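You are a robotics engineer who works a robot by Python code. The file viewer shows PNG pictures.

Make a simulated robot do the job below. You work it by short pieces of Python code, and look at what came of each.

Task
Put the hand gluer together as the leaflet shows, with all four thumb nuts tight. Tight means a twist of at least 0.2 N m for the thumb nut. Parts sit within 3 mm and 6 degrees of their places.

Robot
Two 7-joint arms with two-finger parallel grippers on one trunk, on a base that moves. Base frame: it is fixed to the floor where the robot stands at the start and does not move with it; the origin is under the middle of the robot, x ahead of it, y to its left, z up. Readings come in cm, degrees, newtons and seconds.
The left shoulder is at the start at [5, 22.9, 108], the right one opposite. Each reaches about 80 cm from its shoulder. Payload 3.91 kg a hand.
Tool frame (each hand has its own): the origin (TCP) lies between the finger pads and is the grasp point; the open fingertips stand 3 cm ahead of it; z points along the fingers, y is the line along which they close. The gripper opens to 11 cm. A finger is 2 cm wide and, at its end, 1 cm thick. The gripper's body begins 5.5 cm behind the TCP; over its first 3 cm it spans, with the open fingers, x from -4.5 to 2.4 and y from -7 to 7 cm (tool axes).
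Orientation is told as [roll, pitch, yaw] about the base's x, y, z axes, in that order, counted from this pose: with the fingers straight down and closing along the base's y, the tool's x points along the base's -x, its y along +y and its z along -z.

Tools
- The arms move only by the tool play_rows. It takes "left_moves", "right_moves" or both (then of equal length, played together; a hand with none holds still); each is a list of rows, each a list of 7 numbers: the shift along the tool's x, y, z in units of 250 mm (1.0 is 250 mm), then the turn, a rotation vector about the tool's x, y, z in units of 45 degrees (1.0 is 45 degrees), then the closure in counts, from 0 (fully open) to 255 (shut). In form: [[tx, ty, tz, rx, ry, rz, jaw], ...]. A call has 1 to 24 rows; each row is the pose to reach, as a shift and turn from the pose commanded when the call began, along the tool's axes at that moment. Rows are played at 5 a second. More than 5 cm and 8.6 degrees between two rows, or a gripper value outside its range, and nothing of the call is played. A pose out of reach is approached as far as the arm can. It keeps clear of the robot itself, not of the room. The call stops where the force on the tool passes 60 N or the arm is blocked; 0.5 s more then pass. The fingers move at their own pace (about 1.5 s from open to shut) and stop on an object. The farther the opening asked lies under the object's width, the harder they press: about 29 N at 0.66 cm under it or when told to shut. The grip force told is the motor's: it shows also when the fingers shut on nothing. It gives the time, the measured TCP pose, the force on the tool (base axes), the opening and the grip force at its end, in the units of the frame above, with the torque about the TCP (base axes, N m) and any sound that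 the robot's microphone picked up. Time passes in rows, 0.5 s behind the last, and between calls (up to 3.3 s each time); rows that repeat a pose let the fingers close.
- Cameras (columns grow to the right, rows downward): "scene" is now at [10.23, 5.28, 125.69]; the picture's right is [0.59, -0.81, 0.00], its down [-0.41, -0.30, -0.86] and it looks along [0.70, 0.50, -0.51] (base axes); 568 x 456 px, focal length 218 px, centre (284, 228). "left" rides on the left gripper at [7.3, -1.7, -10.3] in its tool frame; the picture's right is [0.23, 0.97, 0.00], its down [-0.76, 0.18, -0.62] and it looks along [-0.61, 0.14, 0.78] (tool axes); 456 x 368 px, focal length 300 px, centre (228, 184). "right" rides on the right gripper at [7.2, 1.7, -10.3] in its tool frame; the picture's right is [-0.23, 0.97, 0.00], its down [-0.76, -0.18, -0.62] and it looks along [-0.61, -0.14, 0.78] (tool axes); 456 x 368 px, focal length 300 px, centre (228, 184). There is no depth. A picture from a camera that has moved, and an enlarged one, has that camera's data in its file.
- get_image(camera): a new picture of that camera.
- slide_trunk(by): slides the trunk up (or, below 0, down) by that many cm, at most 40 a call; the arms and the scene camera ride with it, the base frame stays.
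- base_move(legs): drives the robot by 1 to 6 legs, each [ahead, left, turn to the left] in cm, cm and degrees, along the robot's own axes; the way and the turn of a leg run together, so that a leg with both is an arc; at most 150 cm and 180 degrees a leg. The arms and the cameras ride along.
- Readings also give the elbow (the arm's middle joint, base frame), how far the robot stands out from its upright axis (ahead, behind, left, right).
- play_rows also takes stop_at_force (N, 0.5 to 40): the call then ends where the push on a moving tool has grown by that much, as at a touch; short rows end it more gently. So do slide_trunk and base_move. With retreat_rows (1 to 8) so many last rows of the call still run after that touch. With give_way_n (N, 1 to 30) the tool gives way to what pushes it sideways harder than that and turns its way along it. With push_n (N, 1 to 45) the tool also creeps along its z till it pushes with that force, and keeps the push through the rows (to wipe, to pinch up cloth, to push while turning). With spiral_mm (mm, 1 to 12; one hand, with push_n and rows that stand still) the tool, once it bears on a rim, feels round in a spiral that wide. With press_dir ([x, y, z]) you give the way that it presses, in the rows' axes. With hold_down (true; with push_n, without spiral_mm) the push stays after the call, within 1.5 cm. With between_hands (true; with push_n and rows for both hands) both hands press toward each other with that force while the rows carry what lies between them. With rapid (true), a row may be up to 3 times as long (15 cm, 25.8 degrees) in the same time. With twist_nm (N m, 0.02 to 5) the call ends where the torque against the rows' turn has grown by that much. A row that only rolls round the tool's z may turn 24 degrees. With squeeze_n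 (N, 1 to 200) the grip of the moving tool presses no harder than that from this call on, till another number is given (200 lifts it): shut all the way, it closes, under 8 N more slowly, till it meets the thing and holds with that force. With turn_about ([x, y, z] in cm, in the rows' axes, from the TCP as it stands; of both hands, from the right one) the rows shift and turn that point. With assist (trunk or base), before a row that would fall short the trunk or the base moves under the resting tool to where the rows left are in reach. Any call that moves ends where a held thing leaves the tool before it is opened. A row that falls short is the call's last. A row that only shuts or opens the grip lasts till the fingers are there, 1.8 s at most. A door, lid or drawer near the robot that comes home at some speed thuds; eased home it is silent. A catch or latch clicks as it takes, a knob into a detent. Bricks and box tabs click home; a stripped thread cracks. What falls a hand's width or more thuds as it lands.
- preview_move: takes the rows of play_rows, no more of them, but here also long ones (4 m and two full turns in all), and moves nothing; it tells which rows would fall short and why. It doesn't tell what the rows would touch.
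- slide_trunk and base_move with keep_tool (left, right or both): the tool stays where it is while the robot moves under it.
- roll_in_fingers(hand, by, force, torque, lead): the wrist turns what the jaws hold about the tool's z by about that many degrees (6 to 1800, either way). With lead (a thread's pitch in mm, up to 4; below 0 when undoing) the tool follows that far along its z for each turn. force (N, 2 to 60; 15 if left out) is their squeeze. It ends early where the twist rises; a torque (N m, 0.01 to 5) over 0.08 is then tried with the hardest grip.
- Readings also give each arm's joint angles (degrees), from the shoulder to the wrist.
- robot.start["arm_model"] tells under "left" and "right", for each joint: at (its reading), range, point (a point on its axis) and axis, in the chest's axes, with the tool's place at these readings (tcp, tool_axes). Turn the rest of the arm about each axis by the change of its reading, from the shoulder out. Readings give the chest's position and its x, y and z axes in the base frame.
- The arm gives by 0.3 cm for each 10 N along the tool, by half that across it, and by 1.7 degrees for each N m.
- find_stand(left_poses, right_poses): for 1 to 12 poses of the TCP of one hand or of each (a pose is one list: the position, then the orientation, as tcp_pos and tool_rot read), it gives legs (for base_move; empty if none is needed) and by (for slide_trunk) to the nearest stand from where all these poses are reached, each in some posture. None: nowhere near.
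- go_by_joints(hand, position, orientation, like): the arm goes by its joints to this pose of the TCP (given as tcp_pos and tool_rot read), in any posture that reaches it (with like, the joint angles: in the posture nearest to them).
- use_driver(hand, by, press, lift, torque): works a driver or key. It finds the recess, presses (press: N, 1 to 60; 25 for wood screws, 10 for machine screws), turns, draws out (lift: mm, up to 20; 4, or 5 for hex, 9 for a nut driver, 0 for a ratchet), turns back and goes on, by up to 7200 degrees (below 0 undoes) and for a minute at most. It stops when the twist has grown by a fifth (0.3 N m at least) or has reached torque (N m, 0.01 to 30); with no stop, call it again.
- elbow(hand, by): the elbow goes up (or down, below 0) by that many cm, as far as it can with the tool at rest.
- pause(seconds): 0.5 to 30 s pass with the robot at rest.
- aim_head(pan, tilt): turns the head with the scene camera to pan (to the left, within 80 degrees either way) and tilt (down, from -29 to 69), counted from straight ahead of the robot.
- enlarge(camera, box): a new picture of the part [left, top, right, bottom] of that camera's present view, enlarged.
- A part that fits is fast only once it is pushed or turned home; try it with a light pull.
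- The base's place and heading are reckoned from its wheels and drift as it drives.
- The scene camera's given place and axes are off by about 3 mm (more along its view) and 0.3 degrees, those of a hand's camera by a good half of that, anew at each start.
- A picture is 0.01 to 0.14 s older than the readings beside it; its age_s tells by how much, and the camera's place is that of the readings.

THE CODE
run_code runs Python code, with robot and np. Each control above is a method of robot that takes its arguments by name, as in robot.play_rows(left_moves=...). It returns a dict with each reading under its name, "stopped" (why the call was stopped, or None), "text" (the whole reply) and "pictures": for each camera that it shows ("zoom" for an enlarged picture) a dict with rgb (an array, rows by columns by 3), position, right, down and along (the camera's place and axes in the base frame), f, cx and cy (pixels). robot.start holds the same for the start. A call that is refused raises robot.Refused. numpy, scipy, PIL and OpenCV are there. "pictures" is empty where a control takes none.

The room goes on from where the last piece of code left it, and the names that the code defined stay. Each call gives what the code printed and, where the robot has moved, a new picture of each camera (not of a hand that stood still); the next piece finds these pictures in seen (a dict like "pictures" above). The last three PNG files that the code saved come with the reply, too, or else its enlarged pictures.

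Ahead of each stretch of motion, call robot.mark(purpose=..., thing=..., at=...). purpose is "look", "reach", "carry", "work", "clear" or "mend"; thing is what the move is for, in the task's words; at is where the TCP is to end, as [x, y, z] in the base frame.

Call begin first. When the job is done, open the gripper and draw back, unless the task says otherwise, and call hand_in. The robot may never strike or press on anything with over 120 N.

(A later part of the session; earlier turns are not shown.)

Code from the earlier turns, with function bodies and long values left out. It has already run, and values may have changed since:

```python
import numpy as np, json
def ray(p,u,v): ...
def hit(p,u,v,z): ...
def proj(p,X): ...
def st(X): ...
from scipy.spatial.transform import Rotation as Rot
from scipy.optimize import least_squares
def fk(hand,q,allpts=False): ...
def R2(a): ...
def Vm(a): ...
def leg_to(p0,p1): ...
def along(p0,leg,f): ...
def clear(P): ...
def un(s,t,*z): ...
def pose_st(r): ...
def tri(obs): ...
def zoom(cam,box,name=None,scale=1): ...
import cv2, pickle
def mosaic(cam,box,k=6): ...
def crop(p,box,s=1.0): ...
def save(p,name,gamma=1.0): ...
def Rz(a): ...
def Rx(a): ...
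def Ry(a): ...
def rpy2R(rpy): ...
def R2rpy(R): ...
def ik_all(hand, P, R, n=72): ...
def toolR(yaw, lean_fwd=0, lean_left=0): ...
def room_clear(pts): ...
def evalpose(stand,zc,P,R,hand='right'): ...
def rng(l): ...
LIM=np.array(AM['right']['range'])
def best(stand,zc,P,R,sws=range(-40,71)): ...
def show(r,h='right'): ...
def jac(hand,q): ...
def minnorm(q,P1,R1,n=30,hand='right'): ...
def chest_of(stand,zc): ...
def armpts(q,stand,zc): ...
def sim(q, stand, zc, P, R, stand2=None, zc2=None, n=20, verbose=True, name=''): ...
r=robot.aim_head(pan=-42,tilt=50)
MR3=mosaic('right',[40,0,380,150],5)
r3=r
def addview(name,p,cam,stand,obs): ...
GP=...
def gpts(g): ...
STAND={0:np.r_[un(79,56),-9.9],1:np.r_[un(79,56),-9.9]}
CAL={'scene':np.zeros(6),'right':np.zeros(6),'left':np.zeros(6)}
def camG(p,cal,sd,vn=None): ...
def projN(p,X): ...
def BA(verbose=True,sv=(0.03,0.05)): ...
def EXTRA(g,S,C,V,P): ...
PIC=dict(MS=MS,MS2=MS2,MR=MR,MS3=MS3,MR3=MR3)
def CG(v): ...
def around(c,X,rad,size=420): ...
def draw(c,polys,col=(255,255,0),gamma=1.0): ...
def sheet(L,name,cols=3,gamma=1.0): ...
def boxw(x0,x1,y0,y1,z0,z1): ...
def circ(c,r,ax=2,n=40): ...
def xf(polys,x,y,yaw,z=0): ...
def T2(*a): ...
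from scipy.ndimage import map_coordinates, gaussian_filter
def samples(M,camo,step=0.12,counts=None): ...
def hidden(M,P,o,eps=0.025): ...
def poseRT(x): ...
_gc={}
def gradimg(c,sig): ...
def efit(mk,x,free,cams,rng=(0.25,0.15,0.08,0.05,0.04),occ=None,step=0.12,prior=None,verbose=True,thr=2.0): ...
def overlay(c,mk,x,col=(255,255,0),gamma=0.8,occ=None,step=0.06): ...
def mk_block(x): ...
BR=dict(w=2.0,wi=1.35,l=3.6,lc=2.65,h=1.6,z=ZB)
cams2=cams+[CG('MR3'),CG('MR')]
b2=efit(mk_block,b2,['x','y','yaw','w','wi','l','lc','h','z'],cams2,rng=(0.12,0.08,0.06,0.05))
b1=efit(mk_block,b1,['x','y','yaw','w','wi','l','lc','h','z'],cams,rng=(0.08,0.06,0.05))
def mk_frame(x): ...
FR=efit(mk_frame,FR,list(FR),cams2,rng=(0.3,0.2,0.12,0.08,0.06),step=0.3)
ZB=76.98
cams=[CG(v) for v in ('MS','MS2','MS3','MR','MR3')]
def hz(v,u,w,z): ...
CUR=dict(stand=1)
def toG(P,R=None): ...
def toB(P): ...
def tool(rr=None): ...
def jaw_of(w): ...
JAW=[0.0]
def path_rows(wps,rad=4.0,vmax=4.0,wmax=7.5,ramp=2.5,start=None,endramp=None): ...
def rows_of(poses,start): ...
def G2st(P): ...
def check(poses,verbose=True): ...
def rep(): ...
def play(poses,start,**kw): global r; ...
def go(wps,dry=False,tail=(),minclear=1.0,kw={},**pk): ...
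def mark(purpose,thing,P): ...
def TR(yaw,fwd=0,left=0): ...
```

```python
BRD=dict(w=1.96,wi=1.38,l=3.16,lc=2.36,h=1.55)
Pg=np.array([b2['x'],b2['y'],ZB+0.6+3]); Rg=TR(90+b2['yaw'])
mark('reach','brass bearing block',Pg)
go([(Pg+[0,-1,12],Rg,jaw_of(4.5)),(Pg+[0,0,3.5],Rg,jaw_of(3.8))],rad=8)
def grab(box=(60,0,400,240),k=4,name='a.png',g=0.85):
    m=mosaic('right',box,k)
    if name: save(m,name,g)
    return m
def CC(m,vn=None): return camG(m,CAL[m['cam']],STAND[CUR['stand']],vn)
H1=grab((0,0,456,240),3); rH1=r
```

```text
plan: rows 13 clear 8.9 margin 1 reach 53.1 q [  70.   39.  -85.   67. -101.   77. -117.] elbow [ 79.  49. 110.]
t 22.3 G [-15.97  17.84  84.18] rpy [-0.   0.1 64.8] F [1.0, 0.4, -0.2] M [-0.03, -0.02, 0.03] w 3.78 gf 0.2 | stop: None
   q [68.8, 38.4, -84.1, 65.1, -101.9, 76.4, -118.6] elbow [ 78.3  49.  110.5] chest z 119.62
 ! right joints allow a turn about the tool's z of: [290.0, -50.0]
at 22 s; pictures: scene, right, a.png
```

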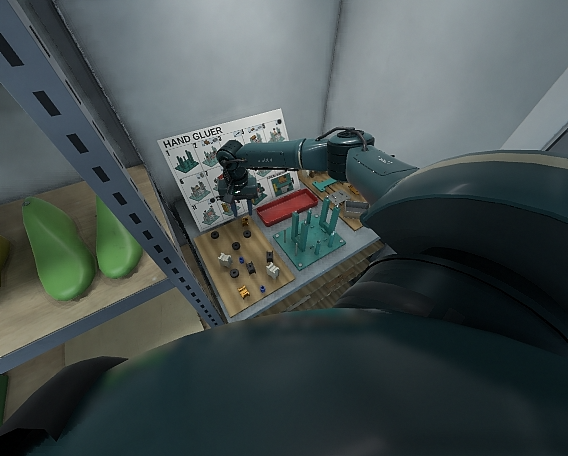

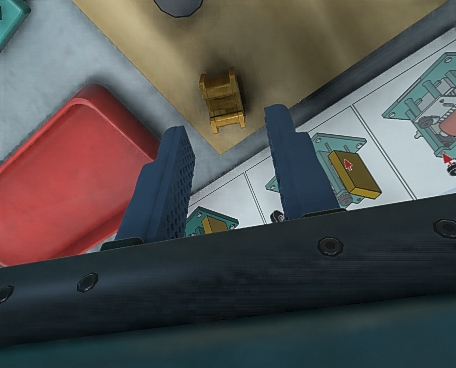

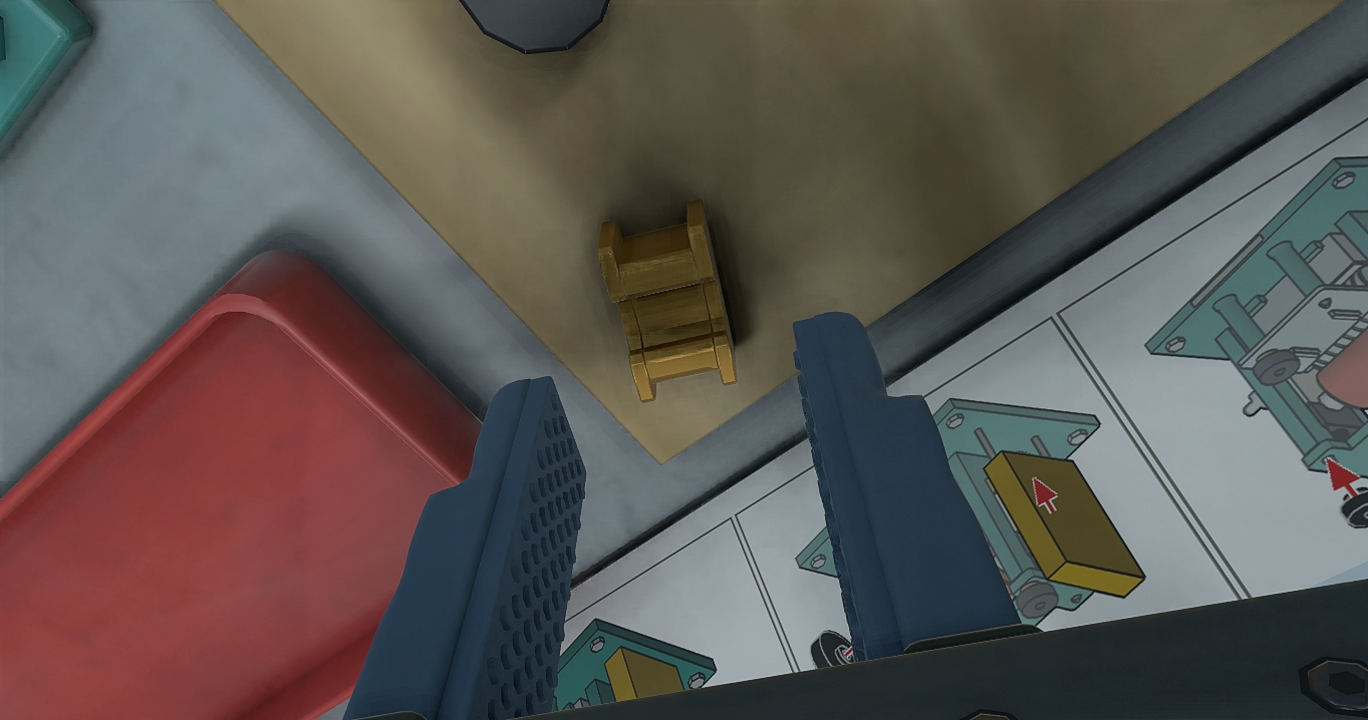

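```python
def toolpose(rr=None):
    P,R=tool(rr); e=Rot.from_matrix(R).as_euler('xyz',degrees=True); return dict(x=P[0],y=P[1],z=P[2],rx=e[0],ry=e[1],yaw=e[2])
def finger_boxes(w,m=0.0):
    return [(-1-m,1+m,*sorted((s*(w/2-m),s*(w/2+1+m))),0.5,3+m) for s in (1,-1)]+[(-1-m,1+m,*sorted((s*(w/2-m),s*(w/2+1.6+m))),-5.5,0.9+m) for s in (1,-1)]
def mk_fing(x): return dict(box=finger_boxes(x['w']))
def hand_occ(rr=None,m=0.12):
    rr=rr or r; P,R=tool(rr); M=dict(occ=finger_boxes(rr['right_width']+0.15,m)+[(-4.5,2.6,-7,7,-8.5,-5.3)])
    return lambda c,W: hidden(M,(W-P)@R,R.T@(c['position']-P),0)
c=CC(H1)
x=efit(mk_block,dict(b2,**BRD,z=ZB),['x','y','yaw'],[c],occ=hand_occ())
x=efit(mk_block,x,['x','y','yaw','w','wi','l','lc','h'],[c],rng=(0.06,0.04,0.03),occ=hand_occ())
o=overlay(c,mk_block,x); o=overlay(o,mk_fing,dict(toolpose(),w=r['right_width']),(0,255,0),1)
save(crop(o,[400,170,1000,600],2),'a.png')
```

```text
{'x': -15.885, 'y': 17.434, 'yaw': -25.303} n 145 med 0.33
{'x': -15.879, 'y': 17.441, 'yaw': -25.327, 'w': 1.964, 'wi': 1.384, 'l': 3.171, 'lc': 2.382, 'h': 1.526} n 150 med 0.29
at 22 s; pictures: a.png
```

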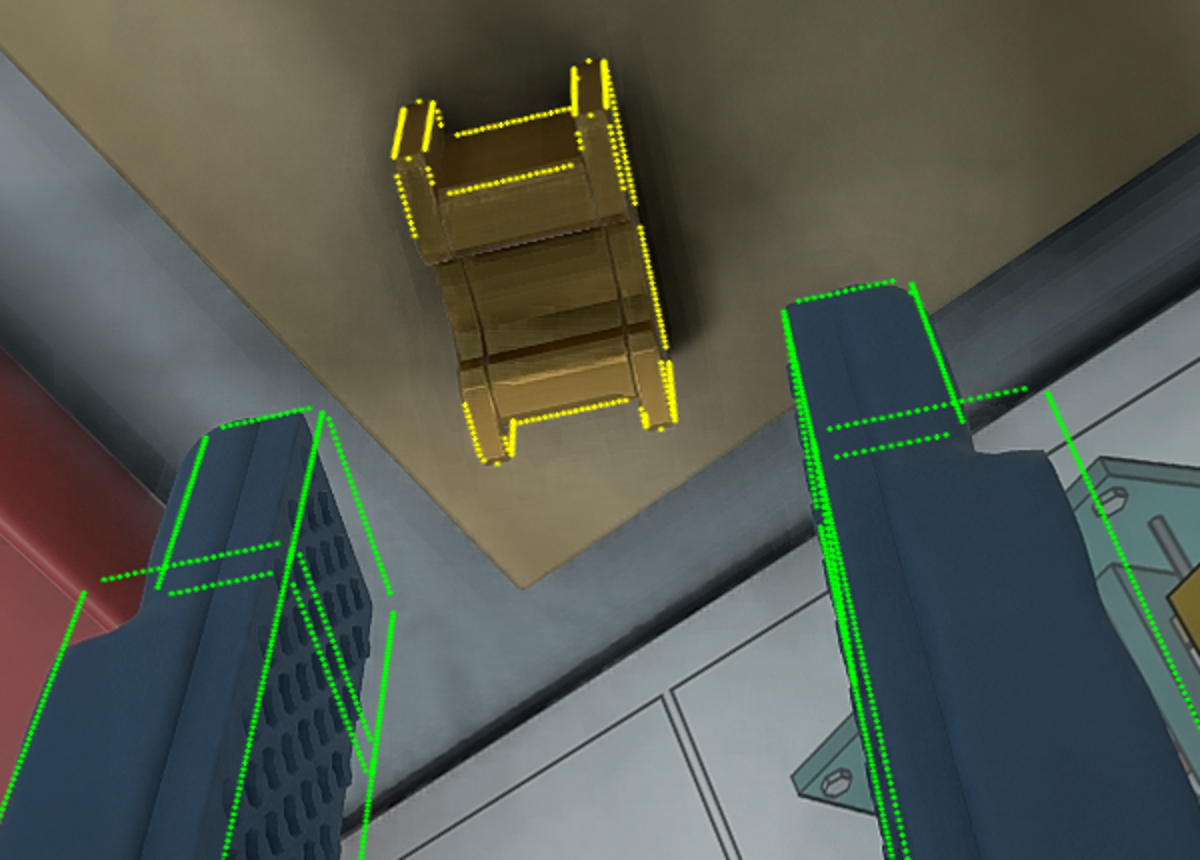

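```python
b2=dict(x); BRD=dict(w=1.965,wi=1.385,l=3.17,lc=2.38,h=1.54)
Pg=np.array([b2['x'],b2['y'],ZB+0.6+3]); Rg=TR(90+b2['yaw'])
go([(Pg,Rg,jaw_of(2.9))],vmax=1.6,tail=[jaw_of(1.0)])
H2=grab((130,40,330,200),5,None); rH2=r
c=CC(H2)
x=efit(mk_block,dict(b2,**BRD),['x','y','yaw'],[c],occ=hand_occ())
def relpose(x,rr=None):
    P,R=tool(rr); Ro,to=poseRT(x); return R.T@(to-P),R.T@Ro
tp,Rp=relpose(x); print('in hand',tp.round(3),Rot.from_matrix(Rp).as_euler('xyz',degrees=True).round(2))
save(overlay(c,mk_block,x,occ=hand_occ()),'a.png')
```

```text
plan: rows 6 clear 18.6 margin 39 reach 54.4 q [  66.   37.  -85.   62. -103.   72. -119.] elbow [ 78.  49. 109.]
t 24.1 G [-15.73  17.37  80.54] rpy [ 0.1 -0.4 64.8] F [0.3, 0.0, 1.0] M [0.0, 0.02, -0.01] w 1.95 gf 28.5 | stop: None
   q [65.5, 37.3, -85.1, 63.1, -103.4, 72.1, -118.9] elbow [ 78.1  48.5 108.9] chest z 119.62
 ! right joints allow a turn about the tool's z of: [300.0, -50.0]
{'x': -15.864, 'y': 17.459, 'yaw': -25.34} n 68 med 0.41
in hand [2.00e-03 1.57e-01 3.56e+00] [ 1.796e+02  1.000e-01 -8.991e+01]
at 24 s; pictures: scene, right, a.png
```

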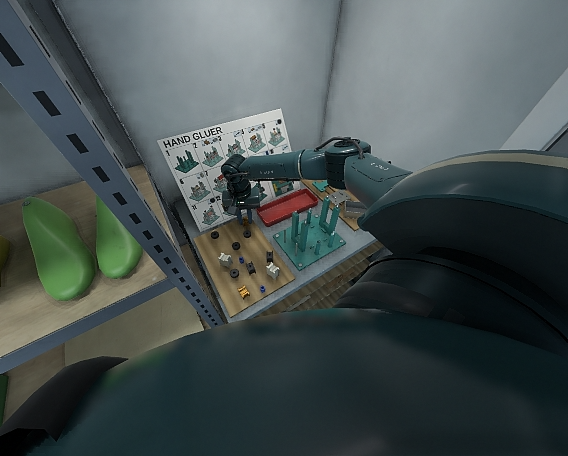

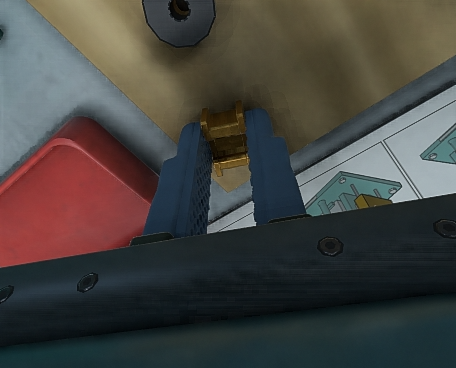

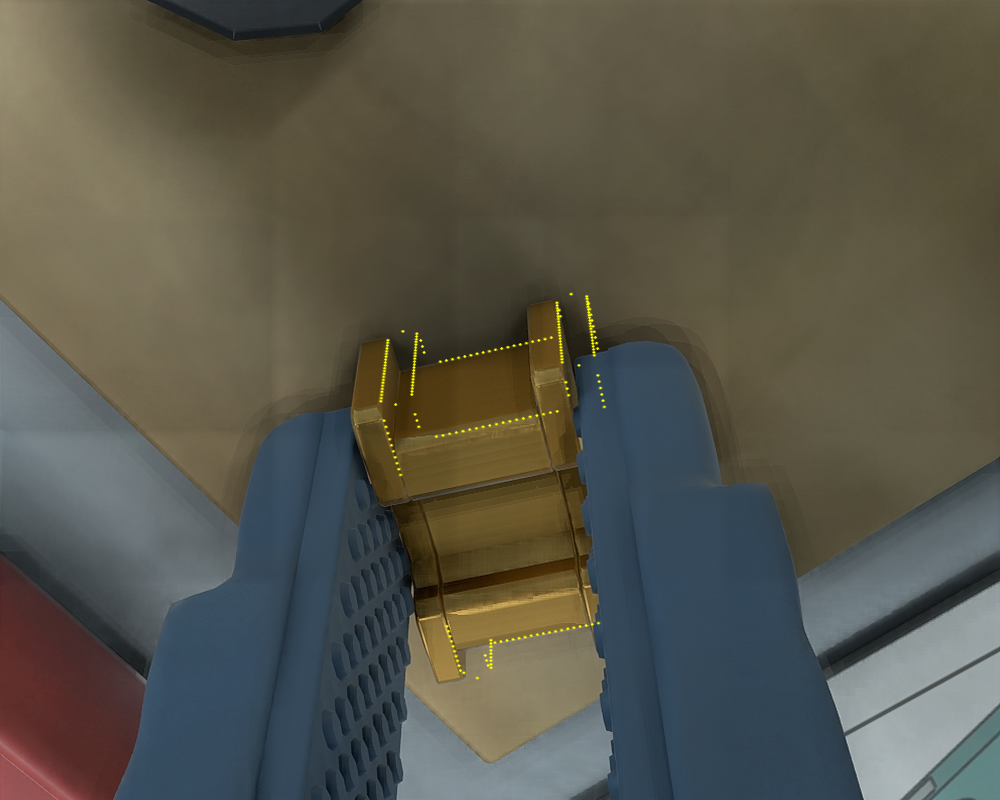

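```python
def from_rel(x,tp,Rp,rr=None):
    P,R=tool(rr); t=P+R@tp; e=Rot.from_matrix(R@Rp).as_euler('xyz',degrees=True); return dict(x,x=t[0],y=t[1],z=t[2],rx=e[0],ry=e[1],yaw=e[2])
x=from_rel(x,np.array([0,-0.1,3.56]),Rp); x.update(rx=0,ry=0,z=ZB)
x=efit(mk_block,x,['x','y','yaw'],[c],rng=(0.12,0.08,0.05,0.03),occ=hand_occ(m=0.0))
tp,Rp=relpose(x); print('in hand',tp.round(3),Rot.from_matrix(Rp).as_euler('xyz',degrees=True).round(2))
x6=efit(mk_block,x,['x','y','z','rx','ry','yaw'],[c],rng=(0.05,0.03,0.03),occ=hand_occ(m=0.0))
save(overlay(c,mk_block,x,occ=hand_occ(m=0)),'a.png')
for H,rr in ((H1,rH1),(H2,rH2),(MR3,r3)):
    Rt=rpy2R(rr['right_tool_rot']); print(Rt.T@(H['position']-np.array(rr['right_tcp_pos'])),Rt.T@H['right'],Rt.T@H['along'])
```

```text
{'x': -15.608, 'y': 17.34, 'yaw': -25.023} n 111 med 0.46
in hand [-0.    -0.126  3.56 ] [ 1.796e+02  1.000e-01 -9.022e+01]
{'x': -15.605, 'y': 17.346, 'z': 76.97, 'rx': 0.067, 'ry': 0.094, 'yaw': -25.015} n 114 med 0.46
[  7.32103885   1.64505684 -10.46723833] [-0.22720415  0.97386651 -0.00189655] [-0.60683179 -0.14003485  0.78244207]
[  7.48710996   1.6273773  -10.41969902] [-0.2262371   0.97402863  0.00157942] [-0.60690019 -0.14226469  0.78200888]
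[  7.22780185   1.74169179 -10.3666142 ] [-0.22782893  0.97363973 -0.00170374] [-0.60811789 -0.14092082  0.78127541]
at 24 s; pictures: a.png
```

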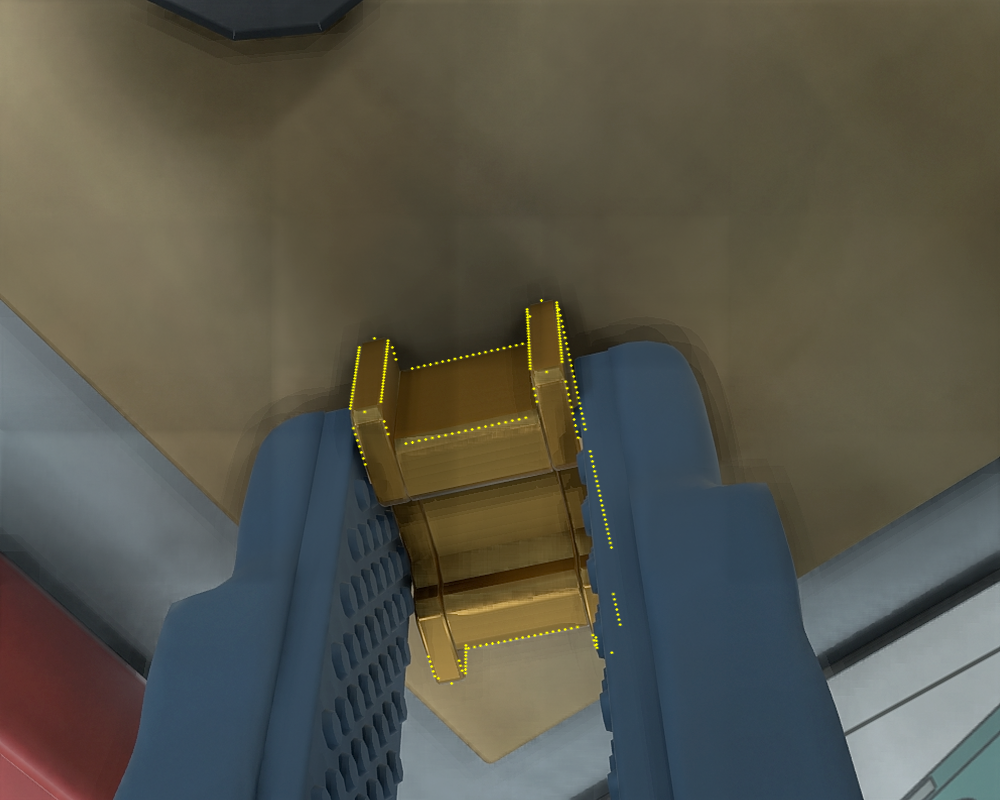

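```python
g=robot.get_image(camera='right'); print(g.keys()); print(g['text'])
print({k:v for k,v in g['pictures']['right'].items() if k!='rgb'})
print({k:v for k,v in H2.items() if k!='rgb'})
print(r['pictures'].keys()); print(r['text'])
for rr,p_ in ((robot.start,robot.start['pictures']['right']),(r,seen['right'])):
    Rt=rpy2R(rr['right_tool_rot']); print(Rt.T@(p_['position']-np.array(rr['right_tcp_pos'])),Rt.T@p_['right'],Rt.T@p_['along'])
for rr in (r3,rH1,rH2):
    P,A=fk('right',rr['right_joint angles']); Rc=np.array(rr['chest axes']).T
    print((Rc@P+rr['chest position']-rr['right_tcp_pos']).round(2),R2rpy(Rc@A).round(2),rr['right_tool_rot'])
```

```text
dict_keys(['stopped', 'text', 'taken', 'pictures'])
taken
{'position': array([68.65, 57.09, 90.91]), 'right': array([-0.6616,  0.7498,  0.0017]), 'down': array([0.5841, 0.5139, 0.6283]), 'along': array([ 0.4703,  0.4167, -0.778 ]), 'f': 300.3, 'cx': 228.0, 'cy': 184.0, 'age_s': 0.04}
{'position': array([68.65, 57.09, 90.91]), 'right': array([-0.6616,  0.7498,  0.0017]), 'down': array([0.5841, 0.5139, 0.6283]), 'along': array([ 0.4703,  0.4167, -0.778 ]), 'f': 1501.5, 'cx': 490.0, 'cy': 720.0, 'age_s': 0.04, 'cam': 'right'}
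dict_keys([])
time: 24.1
left_tcp_pos: [8.82, 40.05, 126.79]
left_tool_rot: [0.0, 0.0, 88.6]
left_force: [0.2, 0.2, -0.4]
left_moment: [0.01, 0.03, 0.01]
left_width: 11.0
left_grip_force: 0.0
left_joint angles: [-4.7, 115.5, 39.6, 107.6, 127.1, -111.0, 35.0]
left_elbow: [-5.91, 16.83, 133.79]
right_tcp_pos: [74.35, 62.31, 80.54]
right_tool_rot: [0.1, -0.4, 54.5]
right_force: [0.3, 0.0, 1.0]
right_moment: [0.0, 0.02, -0.01]
right_width: 1.95
right_grip_force: 28.5
right_joint angles: [65.5, 37.3, -85.1, 63.1, -103.4, 72.1, -118.9]
right_elbow: [84.89, 35.43, 108.91]
right joints allow a turn about the tool's z of: [300.0, -50.0]
trunk travel left (down, up): [-41.7, 8.6]
robot x, y, heading: [43.97, 8.02, 88.6]
stands out: [60.0, 29.5, 57.5, 46.3]
chest position: [43.97, 7.97, 119.62]
chest axes: [[0.0248, 0.9997, 0.0], [-0.9997, 0.0248, 0.0], [0.0, 0.0, 1.0]]
head pan, tilt: [-41.9, 49.9]
[  7.24   1.63 -10.46] [-2.270e-01  9.739e-01 -9.000e-04] [-0.608  -0.141   0.7813]
[  7.48710996   1.6273773  -10.41969902] [-0.2262371   0.97402863  0.00157942] [-0.60690019 -0.14226469  0.78200888]
[ 0.1   0.05 -0.02] [ 0.16 -0.19 80.38] [0.2, -0.1, 80.4]
[ 0.12 -0.   -0.05] [ 0.08  0.14 54.41] [0.0, 0.1, 54.5]
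[-0.05 -0.11 -0.02] [ 0.08 -0.37 54.56] [0.1, -0.4, 54.5]
at 24 s; pictures: none, as the robot has not moved
```

```python
print(hit(CC(H1),662,464,ZB).round(3),hit(CC(H2),487,764,ZB).round(3),hit(CG('MR3'),1098,708,ZB).round(3))
L=[(robot.start,robot.start['pictures']['right']),(r3,MR3),(rH1,H1),(rH2,H2)]
for rr,p_ in L:
    P,A=fk('right',rr['right_joint angles']); Rc=np.array(rr['chest axes']).T; Pb=Rc@P+rr['chest position']; Rt=Rc@A
    print((Rt.T@(p_['position']-Pb)).round(3),(Rt.T@p_['right']).round(4),(Rt.T@p_['along']).round(4))
```

```text
[-13.073  20.57   76.98 ] [-12.962  20.54   76.98 ] [-13.093  20.638  76.98 ]
[  7.317   1.684 -10.417] [-0.2259  0.9742 -0.0013] [-0.609  -0.1402  0.7806]
[  7.28    1.826 -10.4  ] [-0.2275  0.9737 -0.002 ] [-0.6069 -0.1402  0.7824]
[  7.398   1.749 -10.514] [-2.257e-01  9.742e-01 -6.000e-04] [-0.6076 -0.1403  0.7818]
[  7.369   1.654 -10.432] [-0.2273  0.9738  0.0011] [-0.6071 -0.1426  0.7818]
at 24 s; pictures: none, as the robot has not moved
```

```python
def camRT(c): return np.c_[c['right'],c['down'],c['along']],np.array(c['position'],float)
Rn=np.c_[[-0.2269,0.9739,-0.0005],np.zeros(3),[-0.6075,-0.1409,0.7817]]; Rn[:,1]=np.cross(Rn[:,2],Rn[:,0]); u_,_,v_=np.linalg.svd(Rn); Rn=u_@v_
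K=dict(R=Rn@Rot.from_rotvec(np.radians(CAL['right'][3:])).as_matrix(),o=np.array([7.30,1.70,-10.43])+Rn@CAL['right'][:3])
def tool_of(c):
    Rc,o=camRT(c); R=Rc@K['R'].T; return o-R@K['o'],R
def rel(x,c):
    P,R=tool_of(c); Ro,to=poseRT(x); return R.T@(to-P),R.T@Ro
print(rel(x,CC(H2))[0])
K['o'][1]-=rel(x,CC(H2))[0][1]; print(K['o'])
def tool(rr=None):
    if rr is not None and rr is not r: return toG(rr['right_tcp_pos'],rpy2R(rr['right_tool_rot']))
    return tool_of(CC(robot.get_image(camera='right')['pictures']['right']))
def setpose(x,t,R):
    e=Rot.from_matrix(R).as_euler('xyz',degrees=True); return dict(x,x=t[0],y=t[1],z=t[2],rx=e[0],ry=e[1],yaw=e[2])
def held_in(c,x,h):
    P,R=tool_of(c); return setpose(x,P+R@h[0],R@h[1])
def tool_for(h,t,R): Rt=R@h[1].T; return np.array(t,float)-Rt@h[0],Rt
def hocc(c,w=None,m=0.03):
    P,R=tool_of(c); w=r['right_width'] if w is None else w; M=dict(occ=finger_boxes(w+0.1,m)+[(-4.5,2.6,-7,7,-8.5,-5.3)])
    return lambda c_,W: hidden(M,(W-P)@R,R.T@(c_['position']-P),0)
HELD=rel(x,CC(H2)); XH=dict(x); print(HELD[0],Rot.from_matrix(HELD[1]).as_euler('xyz',degrees=True))
P0_,R0_=tool()
Pt,Rt=tool_for(HELD,[-5.8,0,90.3],Rz(0))
mark('carry','brass bearing block',Pt-[0,0,8])
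go([(P0_+[0,0,8],R0_),(np.r_[P0_[:2]+[2,-4],Pt[2]+3],None),(Pt+[0,0,3],Rt),(Pt,Rt)],rad=[5,6,2.5,2.5])
H3=grab((0,0,456,240),3); 
```

```text
[-0.19877626 -0.0291041   3.54632435]
[  7.22555286   1.66797494 -10.30258566]
[-1.98776261e-01 -1.40924887e-15  3.54632435e+00] [ 1.79651673e+02 -1.67365920e-02 -9.01897850e+01]
Traceback (most recent call last):
  File "code38", line 23, in <module>
    P0_,R0_=tool()
            ~~~~^^
  File "code38", line 13, in tool
    return tool_of(CC(robot.get_image(camera='right')['pictures']['right']))
                   ~~^^^^^^^^^^^^^^^^^^^^^^^^^^^^^^^^^^^^^^^^^^^^^^^^^^^^^^
  File "code32", line 10, in CC
    def CC(m,vn=None): return camG(m,CAL[m['cam']],STAND[CUR['stand']],vn)
                                         ~^^^^^^^
KeyError: 'cam'
at 24 s; pictures: none, as the robot has not moved
```

```python
def CC(m,vn=None): return camG(m,CAL[m.get('cam','right')],STAND[CUR['stand']],vn)
P0_,R0_=tool()
Pt,Rt=tool_for(HELD,[-5.8,0,90.3],Rz(0))
mark('carry','brass bearing block',Pt-[0,0,8])
go([(P0_+[0,0,8],R0_),(np.r_[P0_[:2]+[2,-4],Pt[2]+3],None),(Pt+[0,0,3],Rt),(Pt,Rt)],rad=[5,6,2.5,2.5])
print(Pt,R2rpy(Rt))
H3=grab((0,0,456,240),3); 
```

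```text
plan: rows 12 clear 4.7 margin 25 reach 53.7 q [  71.   81.  -83.  119.  -99.   81. -132.] elbow [ 93.  34. 118.]
t 26.8 G [-5.770e+00 -9.000e-02  9.378e+01] rpy [ 0.   0.2 89.5] F [-0.2, 0.3, 0.1] M [-0.02, 0.0, 0.01] w 1.95 gf 29.3 | stop: None
   q [69.5, 80.1, -81.0, 118.2, -98.3, 81.8, -132.3] elbow [ 93.3  33.8 117.4] chest z 119.62
 ! right joints allow a turn about the tool's z of: [300.0, -40.0]
[-5.80169433 -0.22033109 93.84505004] [-1.55826983e-02 -3.48380832e-01  8.98102115e+01]
at 27 s; pictures: scene, right, a.png
```

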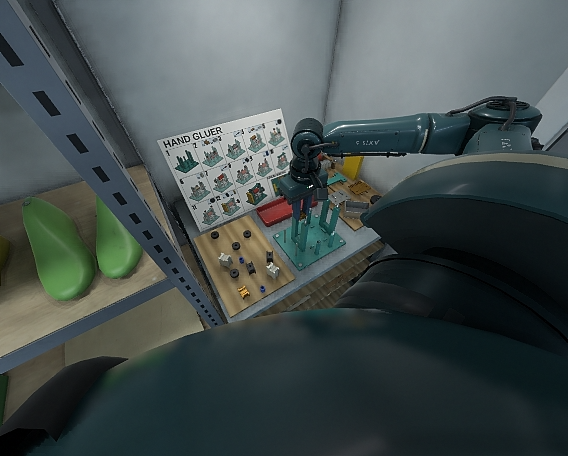

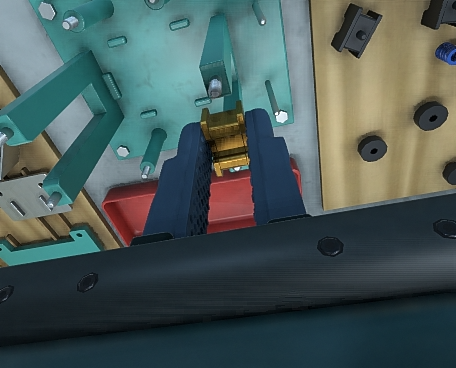

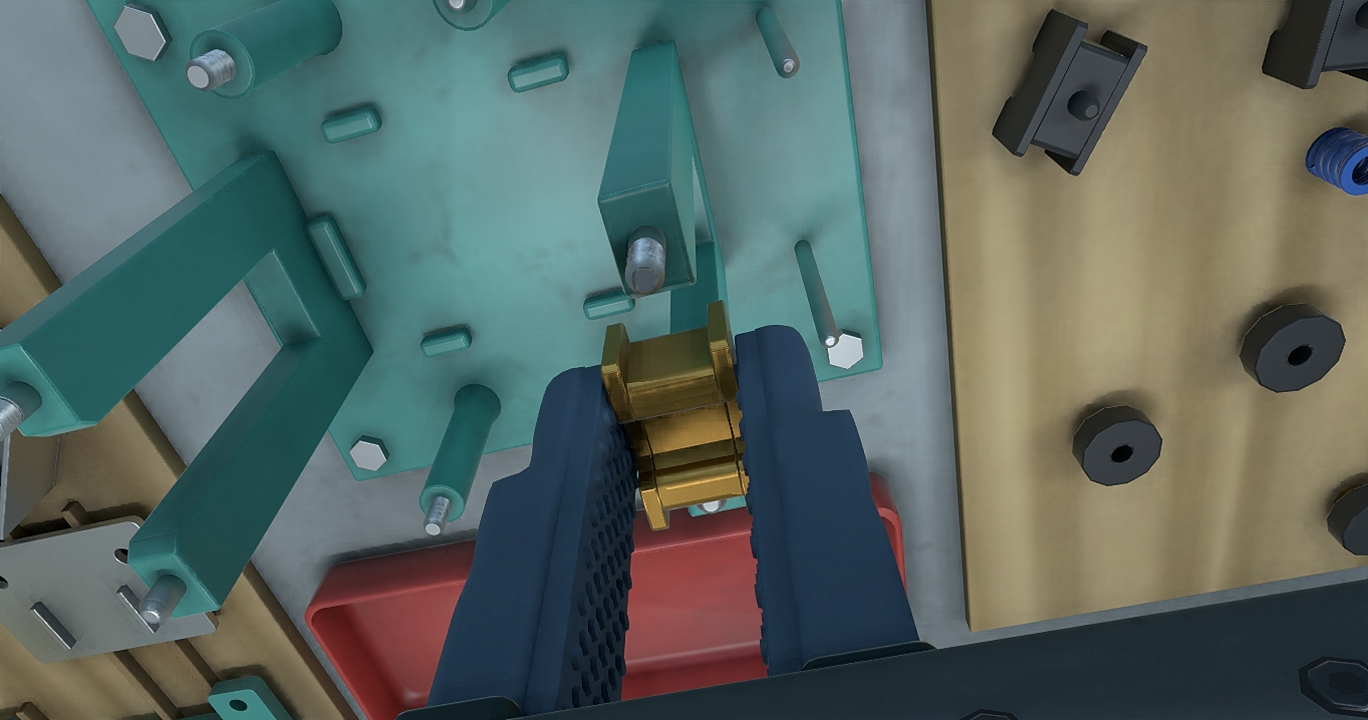

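```python
addview('H3',H3,'right',1,dict(fFL=(645.5,278.5),fBR=(151,616),tR=(200,75),cR=(433.5,528),gF=(789,65.5),gB=(830.5,341),boltBL=(844.5,349.5),boltBR=(368,454),boltFR=(138,32.5),nutA=(1122,453.5),nutB=(1300,354.5)))
PIC['H3']=H3
CAL0={k:v.copy() for k,v in CAL.items()}
BA(sv=(0.06,0.08))
def setK():
    K['R']=Rn@Rot.from_rotvec(np.radians(CAL['right'][3:])).as_matrix()
def locate(m,mk=None,x=None,occ=None,rng=(0.2,0.12,0.08,0.05,0.04),step=0.25,c0=None):
    c=c0 or CC(m); mk=mk or mk_frame; x=dict(x or FR); o=np.array([0,0,85.])
    def mk2(y):
        M=mk(y); sh=lambda P:[tuple(np.array(p)-o) for p in P]; sb=lambda b:(b[0],b[1],b[2],b[3],b[4]-85,b[5]-85)
        sc=lambda cy:(tuple(np.array(cy[0])-o),cy[1],cy[2],cy[3]-(85 if cy[1]==2 else 0),cy[4]-(85 if cy[1]==2 else 0))+tuple(cy[5:])
        return dict(box=[sb(b) for b in M.get('box',[])],occ=[sb(b) for b in M.get('occ',[])],edges=[sh(e) for e in M.get('edges',[])],cyl=[sc(cy) for cy in M.get('cyl',[])],occc=[sc(cy) for cy in M.get('occc',[])],rings=[(tuple(np.array(a)-o),b,c_) for a,b,c_ in M.get('rings',[])])
    y=efit(mk2,dict(x,x=0,y=0,z=85,rx=0,ry=0,yaw=0),['x','y','z','rx','ry','yaw'],[c],rng=rng,occ=occ or hocc(c,m=0.2),step=step,prior=dict(x=0.1,y=0.1,z=0.03,rx=0.05,ry=0.05,yaw=0.2))
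    R,t=poseRT(y); Rc,oc=camRT(c); Rc=R.T@Rc; oc=R.T@(oc-t)+o
    d=dict(c); d.update(position=oc,right=Rc[:,0],down=Rc[:,1],along=Rc[:,2]); return d
c=locate(H3); cb=CG('H3'); print('edge cam',c['position'].round(3),'BA cam',cb['position'].round(3),np.degrees(Rot.from_matrix(camRT(c)[0]@camRT(cb)[0].T).as_rotvec()).round(2))
for cc in (c,cb):
    xh=held_in(cc,XH,HELD); print({k:round(xh[k],3) for k in ('x','y','z','rx','ry','yaw')})
    xh2=efit(mk_block,xh,['x','y','yaw'],[cc],rng=(0.06,0.04,0.03),occ=hocc(cc))
o=overlay(c,mk_frame,FR,occ=hocc(c),step=0.15); o=overlay(o,mk_block,held_in(c,XH,HELD),(0,255,255),1,occ=hocc(c)); save(crop(o,[0,0,950,650],1.4),'a.png')
```

```text
{'fx': 5.799, 'fy': 2.298, 'zf': 91.041, 'zb': 90.552, 'px': 2.702, 'py': 5.801, 'zp': 83.611, 'zs': 84.046, 'gx': -8.801, 'gy': 3.101, 'zg': 83.565, 'bxl': -9.6, 'bxr': 7.001, 'by': 6.596, 'zbolt': 77.441}
stand 0 [ 86.882  42.662 -10.071] [0.144 0.166 0.159]
stand 1 [ 86.719  42.346 -10.341] [0.141 0.163 0.155]
cal scene [-0.057 -0.29  -0.012 -0.148  0.078 -0.423] [0.156 0.158 0.207 0.086 0.118 0.119]
cal right [-0.033 -0.026  0.133 -0.044  0.01   0.154] [0.132 0.141 0.204 0.063 0.101 0.124]
MS rms 0.51 [ 0.   -0.    0.02  0.01 -0.01 -0.03] {}
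MR rms 0.61 [-0.02  0.02 -0.04  0.05 -0.03 -0.01] {'trBL': [-2.0, -0.8]}
MS2 rms 0.44 [-0.02 -0.01 -0.02  0.02  0.02 -0.02] {}
MS3 rms 0.53 [ 0.02  0.    0.   -0.04 -0.    0.02] {}
MR3 rms 0.51 [-0.01 -0.02 -0.02 -0.02 -0.07  0.03] {}
H3 rms 0.54 [ 0.03 -0.    0.07 -0.04  0.12  0.01] {}
{'x': 0.061, 'y': -0.065, 'z': 85.071, 'rx': 0.055, 'ry': -0.015, 'yaw': -0.11} n 813 med 0.38
edge cam [ -7.541  -7.157 104.047] BA cam [ -7.516  -7.177 104.05 ] [-0.12 -0.07  0.05]
{'x': np.float64(-5.846), 'y': np.float64(0.204), 'z': np.float64(90.168), 'rx': np.float64(-0.569), 'ry': np.float64(0.085), 'yaw': np.float64(-0.146)}
{'x': -5.85, 'y': 0.217, 'yaw': -0.113} n 102 med 0.53
{'x': np.float64(-5.833), 'y': np.float64(0.212), 'z': np.float64(90.184), 'rx': np.float64(-0.45), 'ry': np.float64(0.157), 'yaw': np.float64(-0.192)}
{'x': -5.837, 'y': 0.225, 'yaw': -0.158} n 102 med 0.53
at 27 s; pictures: a.png
```

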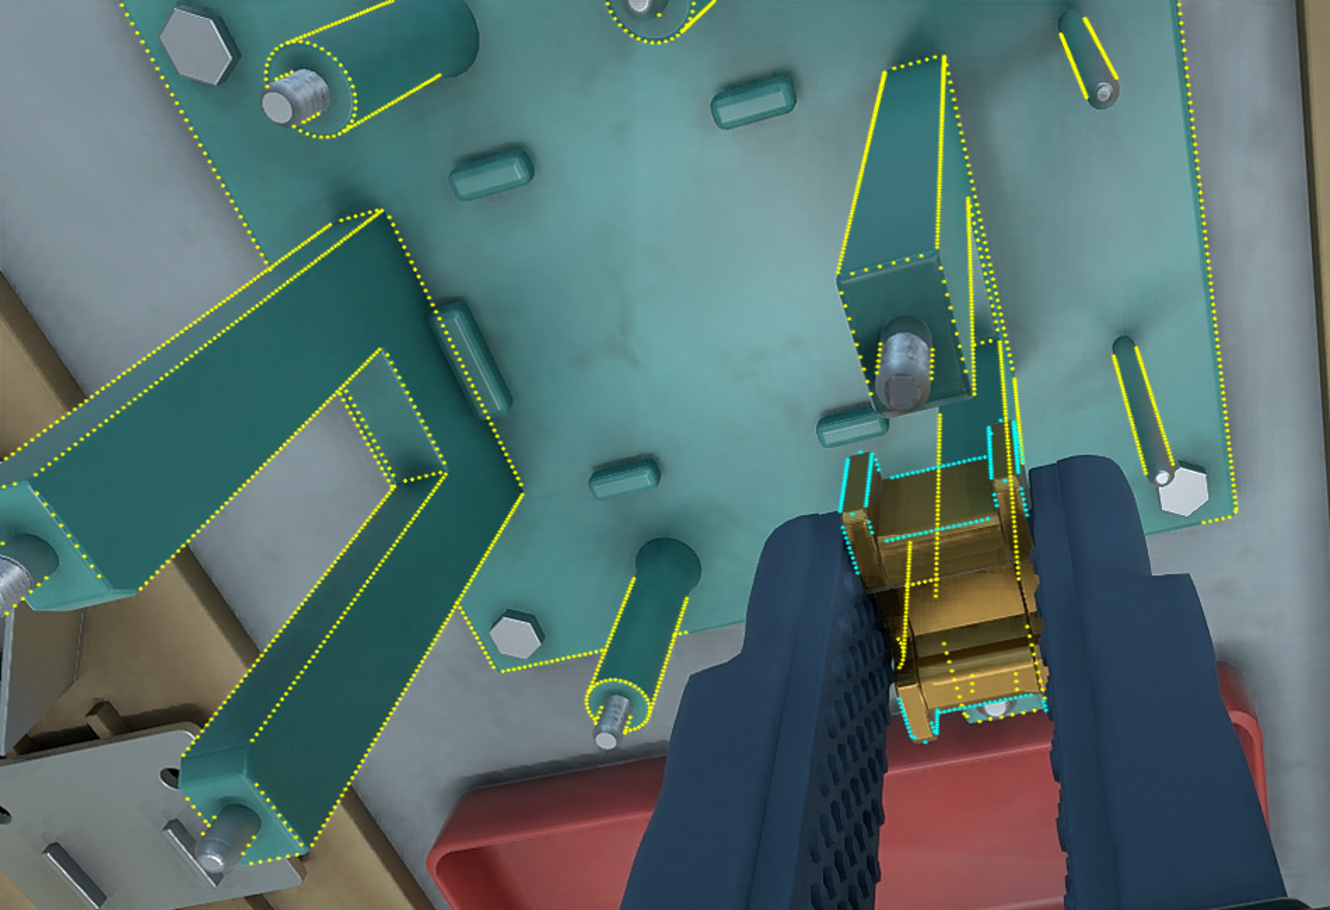

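```python
for k in ('zpl','zt','zfl','zpt'): FR[k]+=0.035
ZB+=0.035
def insert(c,h,target,Rpart,zs,force=8,vmax=1.0,**kw):
    # target xy of the held part's origin; zs = list of heights for it
    start=tool_of(c); w=[]
    for z in zs:
        w.append(tool_for(h,[target[0],target[1],z],Rpart))
    poses,start=path_rows(w,rad=0.05,vmax=vmax,ramp=1.5,start=start); poses=[(w[0][0],w[0][1],JAW[0])]*2+[p for p in poses if p[0][2]<w[0][0][2]-0.05]
    assert check(poses)[0]>1
    return play(poses,start,stop_at_force=force,**kw)
xh=held_in(c,XH,HELD); xh.update(x=-5.845,y=0.22); HELD=rel(xh,c)
insert(c,HELD,(-5.8,0),Rz(0),[90.1,82.35])
H4=grab((100,0,356,220),3)
```

```text
plan: rows 12 clear 4.7 margin 25 reach 36.8 q [  62.   76.  -87.  114. -107.   70. -131.] elbow [ 92.  35. 115.]
t 28.7 G [-5.91 -0.16 93.16] rpy [ 0.3 -0.5 89.5] F [-0.2, -0.5, 0.9] M [0.0, -0.02, -0.01] w 1.95 gf 29.3 | stop: stopped in row 5 (right hand): the force on the tool changed by as much as was asked; the commanded pose now lies on the row's line, as far along as the tool got
   q [68.3, 80.4, -81.3, 118.8, -99.6, 80.0, -131.8] elbow [ 93.1  33.5 117.4] chest z 119.61
 ! right joints allow a turn about the tool's z of: [300.0, -40.0]
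 ! stopped in row 5 (right hand): the force on the tool changed by as much as was asked; the commanded pose now lies on the row's line, as far along as the tool got
at 29 s; pictures: scene, right, a.png
```

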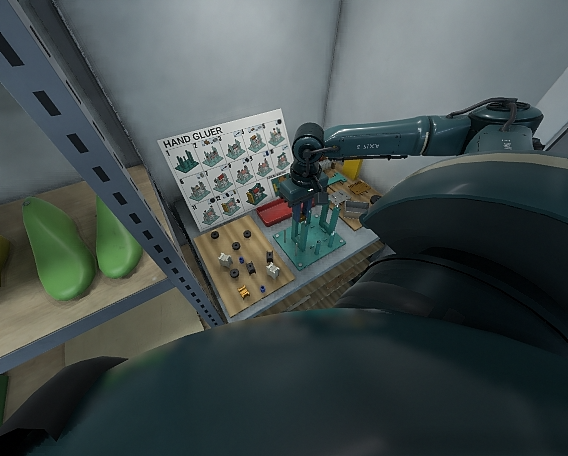

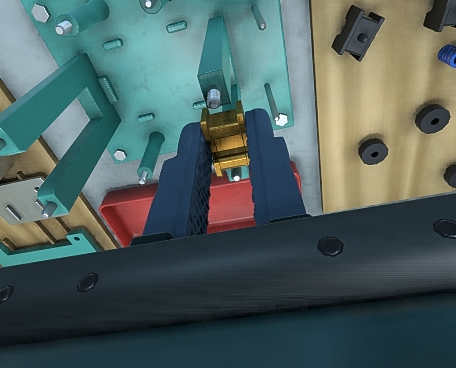

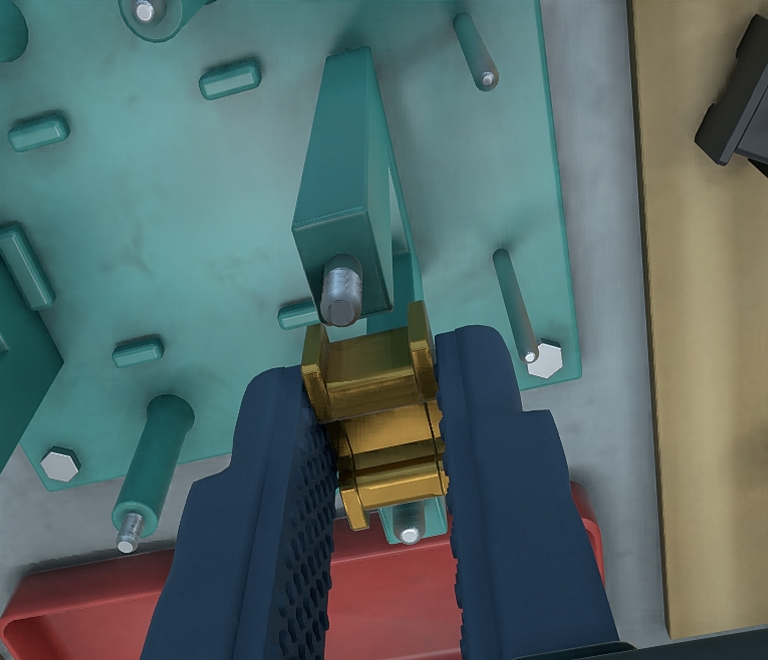

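```python
def ps(x): return {k:round(float(x.get(k,0)),3) for k in ('x','y','z','rx','ry','yaw')}
H4=grab((0,0,456,240),3,None)
c=locate(H4); xh=held_in(c,XH,HELD); print(ps(xh)); xh2=efit(mk_block,xh,['x','y','yaw'],[c],rng=(0.06,0.04,0.03),occ=hocc(c))
print(tool_of(c)[0],R2rpy(tool_of(c)[1]), toG(r['right_tcp_pos']), r['right_tool_rot'])
Z=grab((180,60,280,190),6,None); cz=dict(c,rgb=Z['rgb'],f=Z['f'],cx=Z['cx'],cy=Z['cy'])
o=overlay(cz,mk_frame,FR,occ=hocc(c),step=0.1); o=overlay(o,mk_block,xh2,(0,255,255),1,occ=hocc(c)); sheet([o,cz],'a.png',2,0.85)
```

```text
{'x': 0.005, 'y': 0.006, 'z': 85.125, 'rx': -0.038, 'ry': 0.038, 'yaw': -0.134} n 822 med 0.42
{'x': -5.93, 'y': 0.061, 'z': 89.491, 'rx': 0.197, 'ry': 0.251, 'yaw': -0.151}
{'x': -5.936, 'y': 0.054, 'yaw': -0.084} n 102 med 0.50
[-5.91783789 -0.18739604 93.03507854] [ 0.23572136 -0.54491237 89.65694692] [-5.91333057 -0.23150399 93.09      ] [0.3, -0.7, 79.3]
at 29 s; pictures: a.png
```

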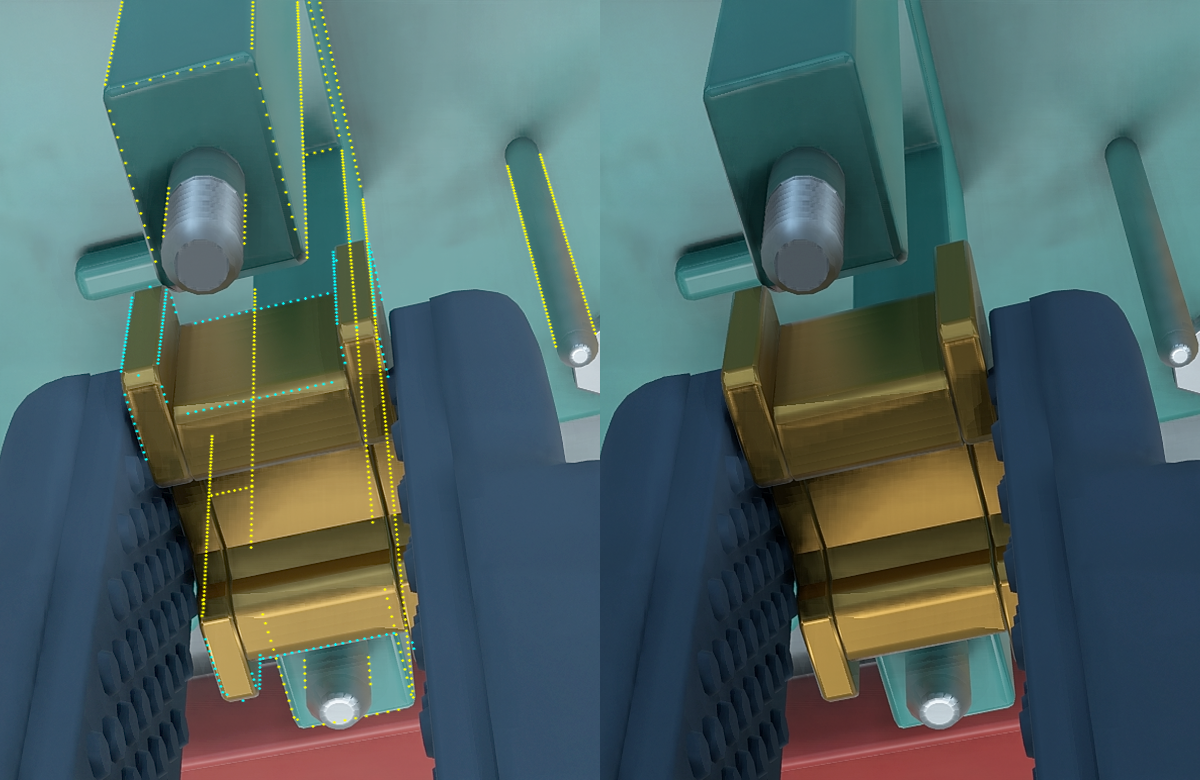

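```python
LOG=[]
def play(poses,start,**kw):
    global r
    rb=r; st0=start; last=poses[-1]
    while poses:
        n=len(poses); k=n if n<=24 else int(np.ceil(n/np.ceil(n/24))); ch=poses[:k]; poses=poses[k:]
        r=robot.play_rows(right_moves=rows_of(ch,start),**kw); JAW[0]=ch[-1][2]; start=(ch[-1][0],ch[-1][1])
        if r['stopped']: break
    LOG.append(dict(before=rb,after=r,start=st0,end=last[:2],stopped=r['stopped']))
    rep(); return r
HELD=rel(xh2,c)
start=tool_of(c); Rkeep=start[1]
P1=start[0]+[-5.8-xh2['x'],-xh2['y'],0]
poses=[(P1+[0,0,0.12],Rkeep,JAW[0])]*2+[(np.r_[P1[:2],z],Rkeep,JAW[0]) for z in np.r_[P1[2]-0.1,P1[2]-0.4,np.linspace(P1[2]-0.9,85.9,8)]]
play(poses,start,stop_at_force=8)
H5=grab((0,0,456,240),3)
```

```text
t 32.7 G [-5.76 -0.16 85.96] rpy [-0.1 -0.9 89.5] F [0.2, 0.6, 0.0] M [-0.01, -0.01, -0.02] w 1.95 gf 28.9 | stop: None
   q [60.4, 76.8, -85.5, 114.0, -107.4, 70.1, -130.7] elbow [ 92.3  34.8 115. ] chest z 119.62
 ! right joints allow a turn about the tool's z of: [300.0, -40.0]
at 33 s; pictures: scene, right, a.png
```

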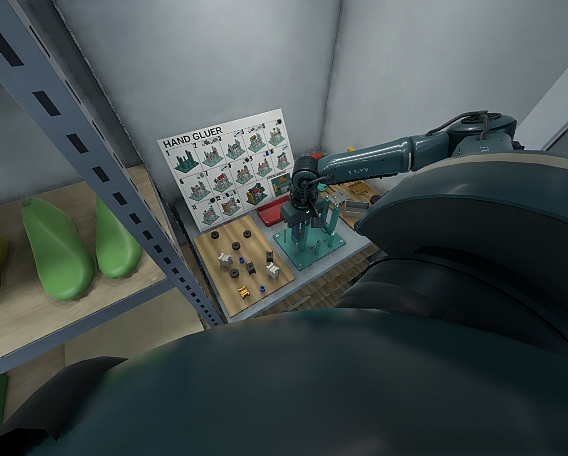

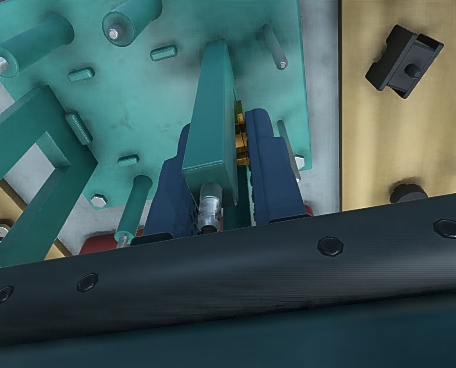

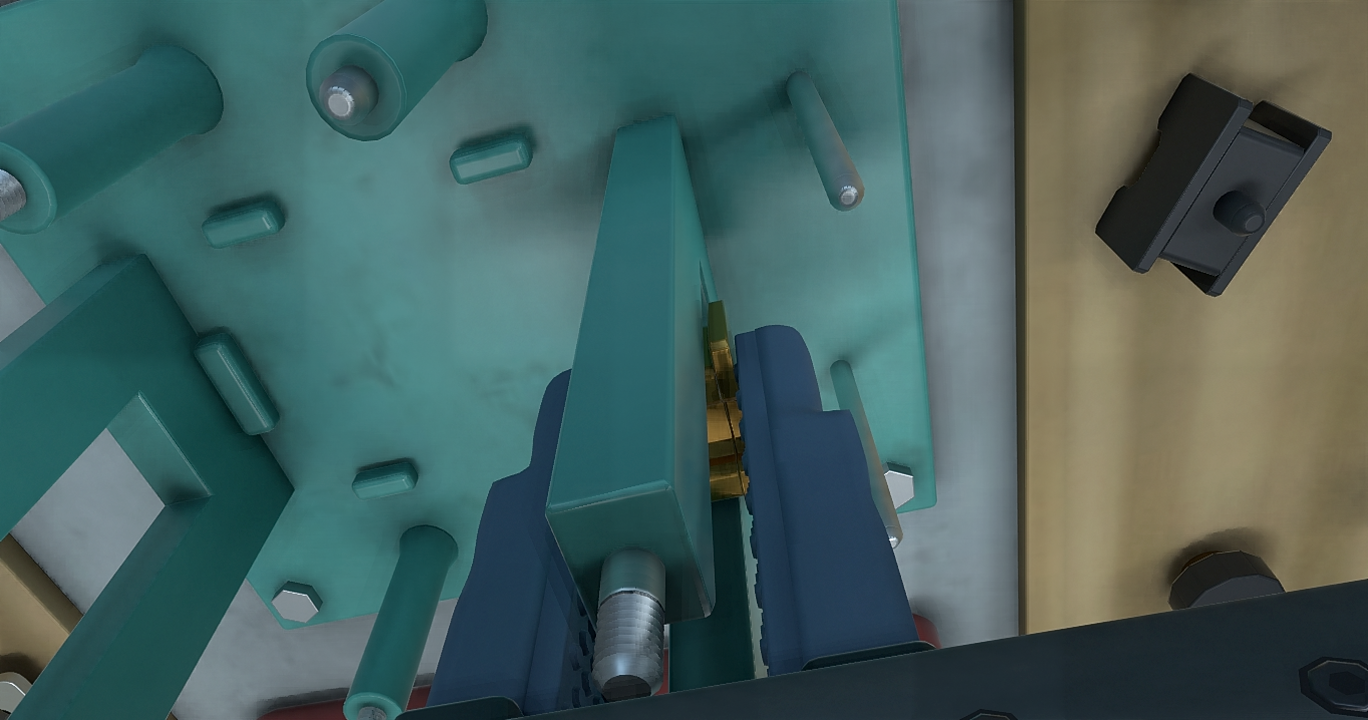

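```python
def release(w,n=2,start=None):
    start=start or tool()
    return [(start[0],start[1],jaw_of(w))]*n,start
def leave(w,wps,n=2,dry=False,tail=(),**pk):
    pre,start=release(w,n); j0=JAW[0]; JAW[0]=jaw_of(w)
    poses,_=path_rows(wps,start=start,**pk); poses=pre+poses; poses+=[(poses[-1][0],poses[-1][1],j) for j in tail]
    c=check(poses)
    if dry or c is None or c[0]<1 or c[1]<-0.5: JAW[0]=j0; print('not played'); return
    return play(poses,start)
P0_,R0_=tool()
mark('clear','brass bearing block',P0_+[0,0,9])
pre,start=release(3.2,1); play(pre,start)
b1=dict(b1,**BRD); b1['z']=ZB
b1=efit(mk_block,b1,['x','y','yaw'],[CG(v) for v in ('MS','MS2','MS3')],rng=(0.1,0.06,0.05))
Z=mosaic('scene',[262,190,350,270]); save(crop(Z,[0,0,528,480],2),'a.png',0.8)
```

```text
t 33.2 G [-5.72 -0.17 85.95] rpy [-0.1 -0.9 89.5] F [-0.2, 0.4, -0.9] M [0.0, -0.03, 0.01] w 3.25 gf 0.0 | stop: None
   q [60.4, 76.8, -85.5, 114.0, -107.4, 70.1, -130.7] elbow [ 92.6  34.8 115.5] chest z 119.62
 ! right joints allow a turn about the tool's z of: [300.0, -40.0]
{'x': -27.704, 'y': -5.473, 'yaw': 2.559} n 414 med 0.49
at 33 s; pictures: scene, right, a.png
```

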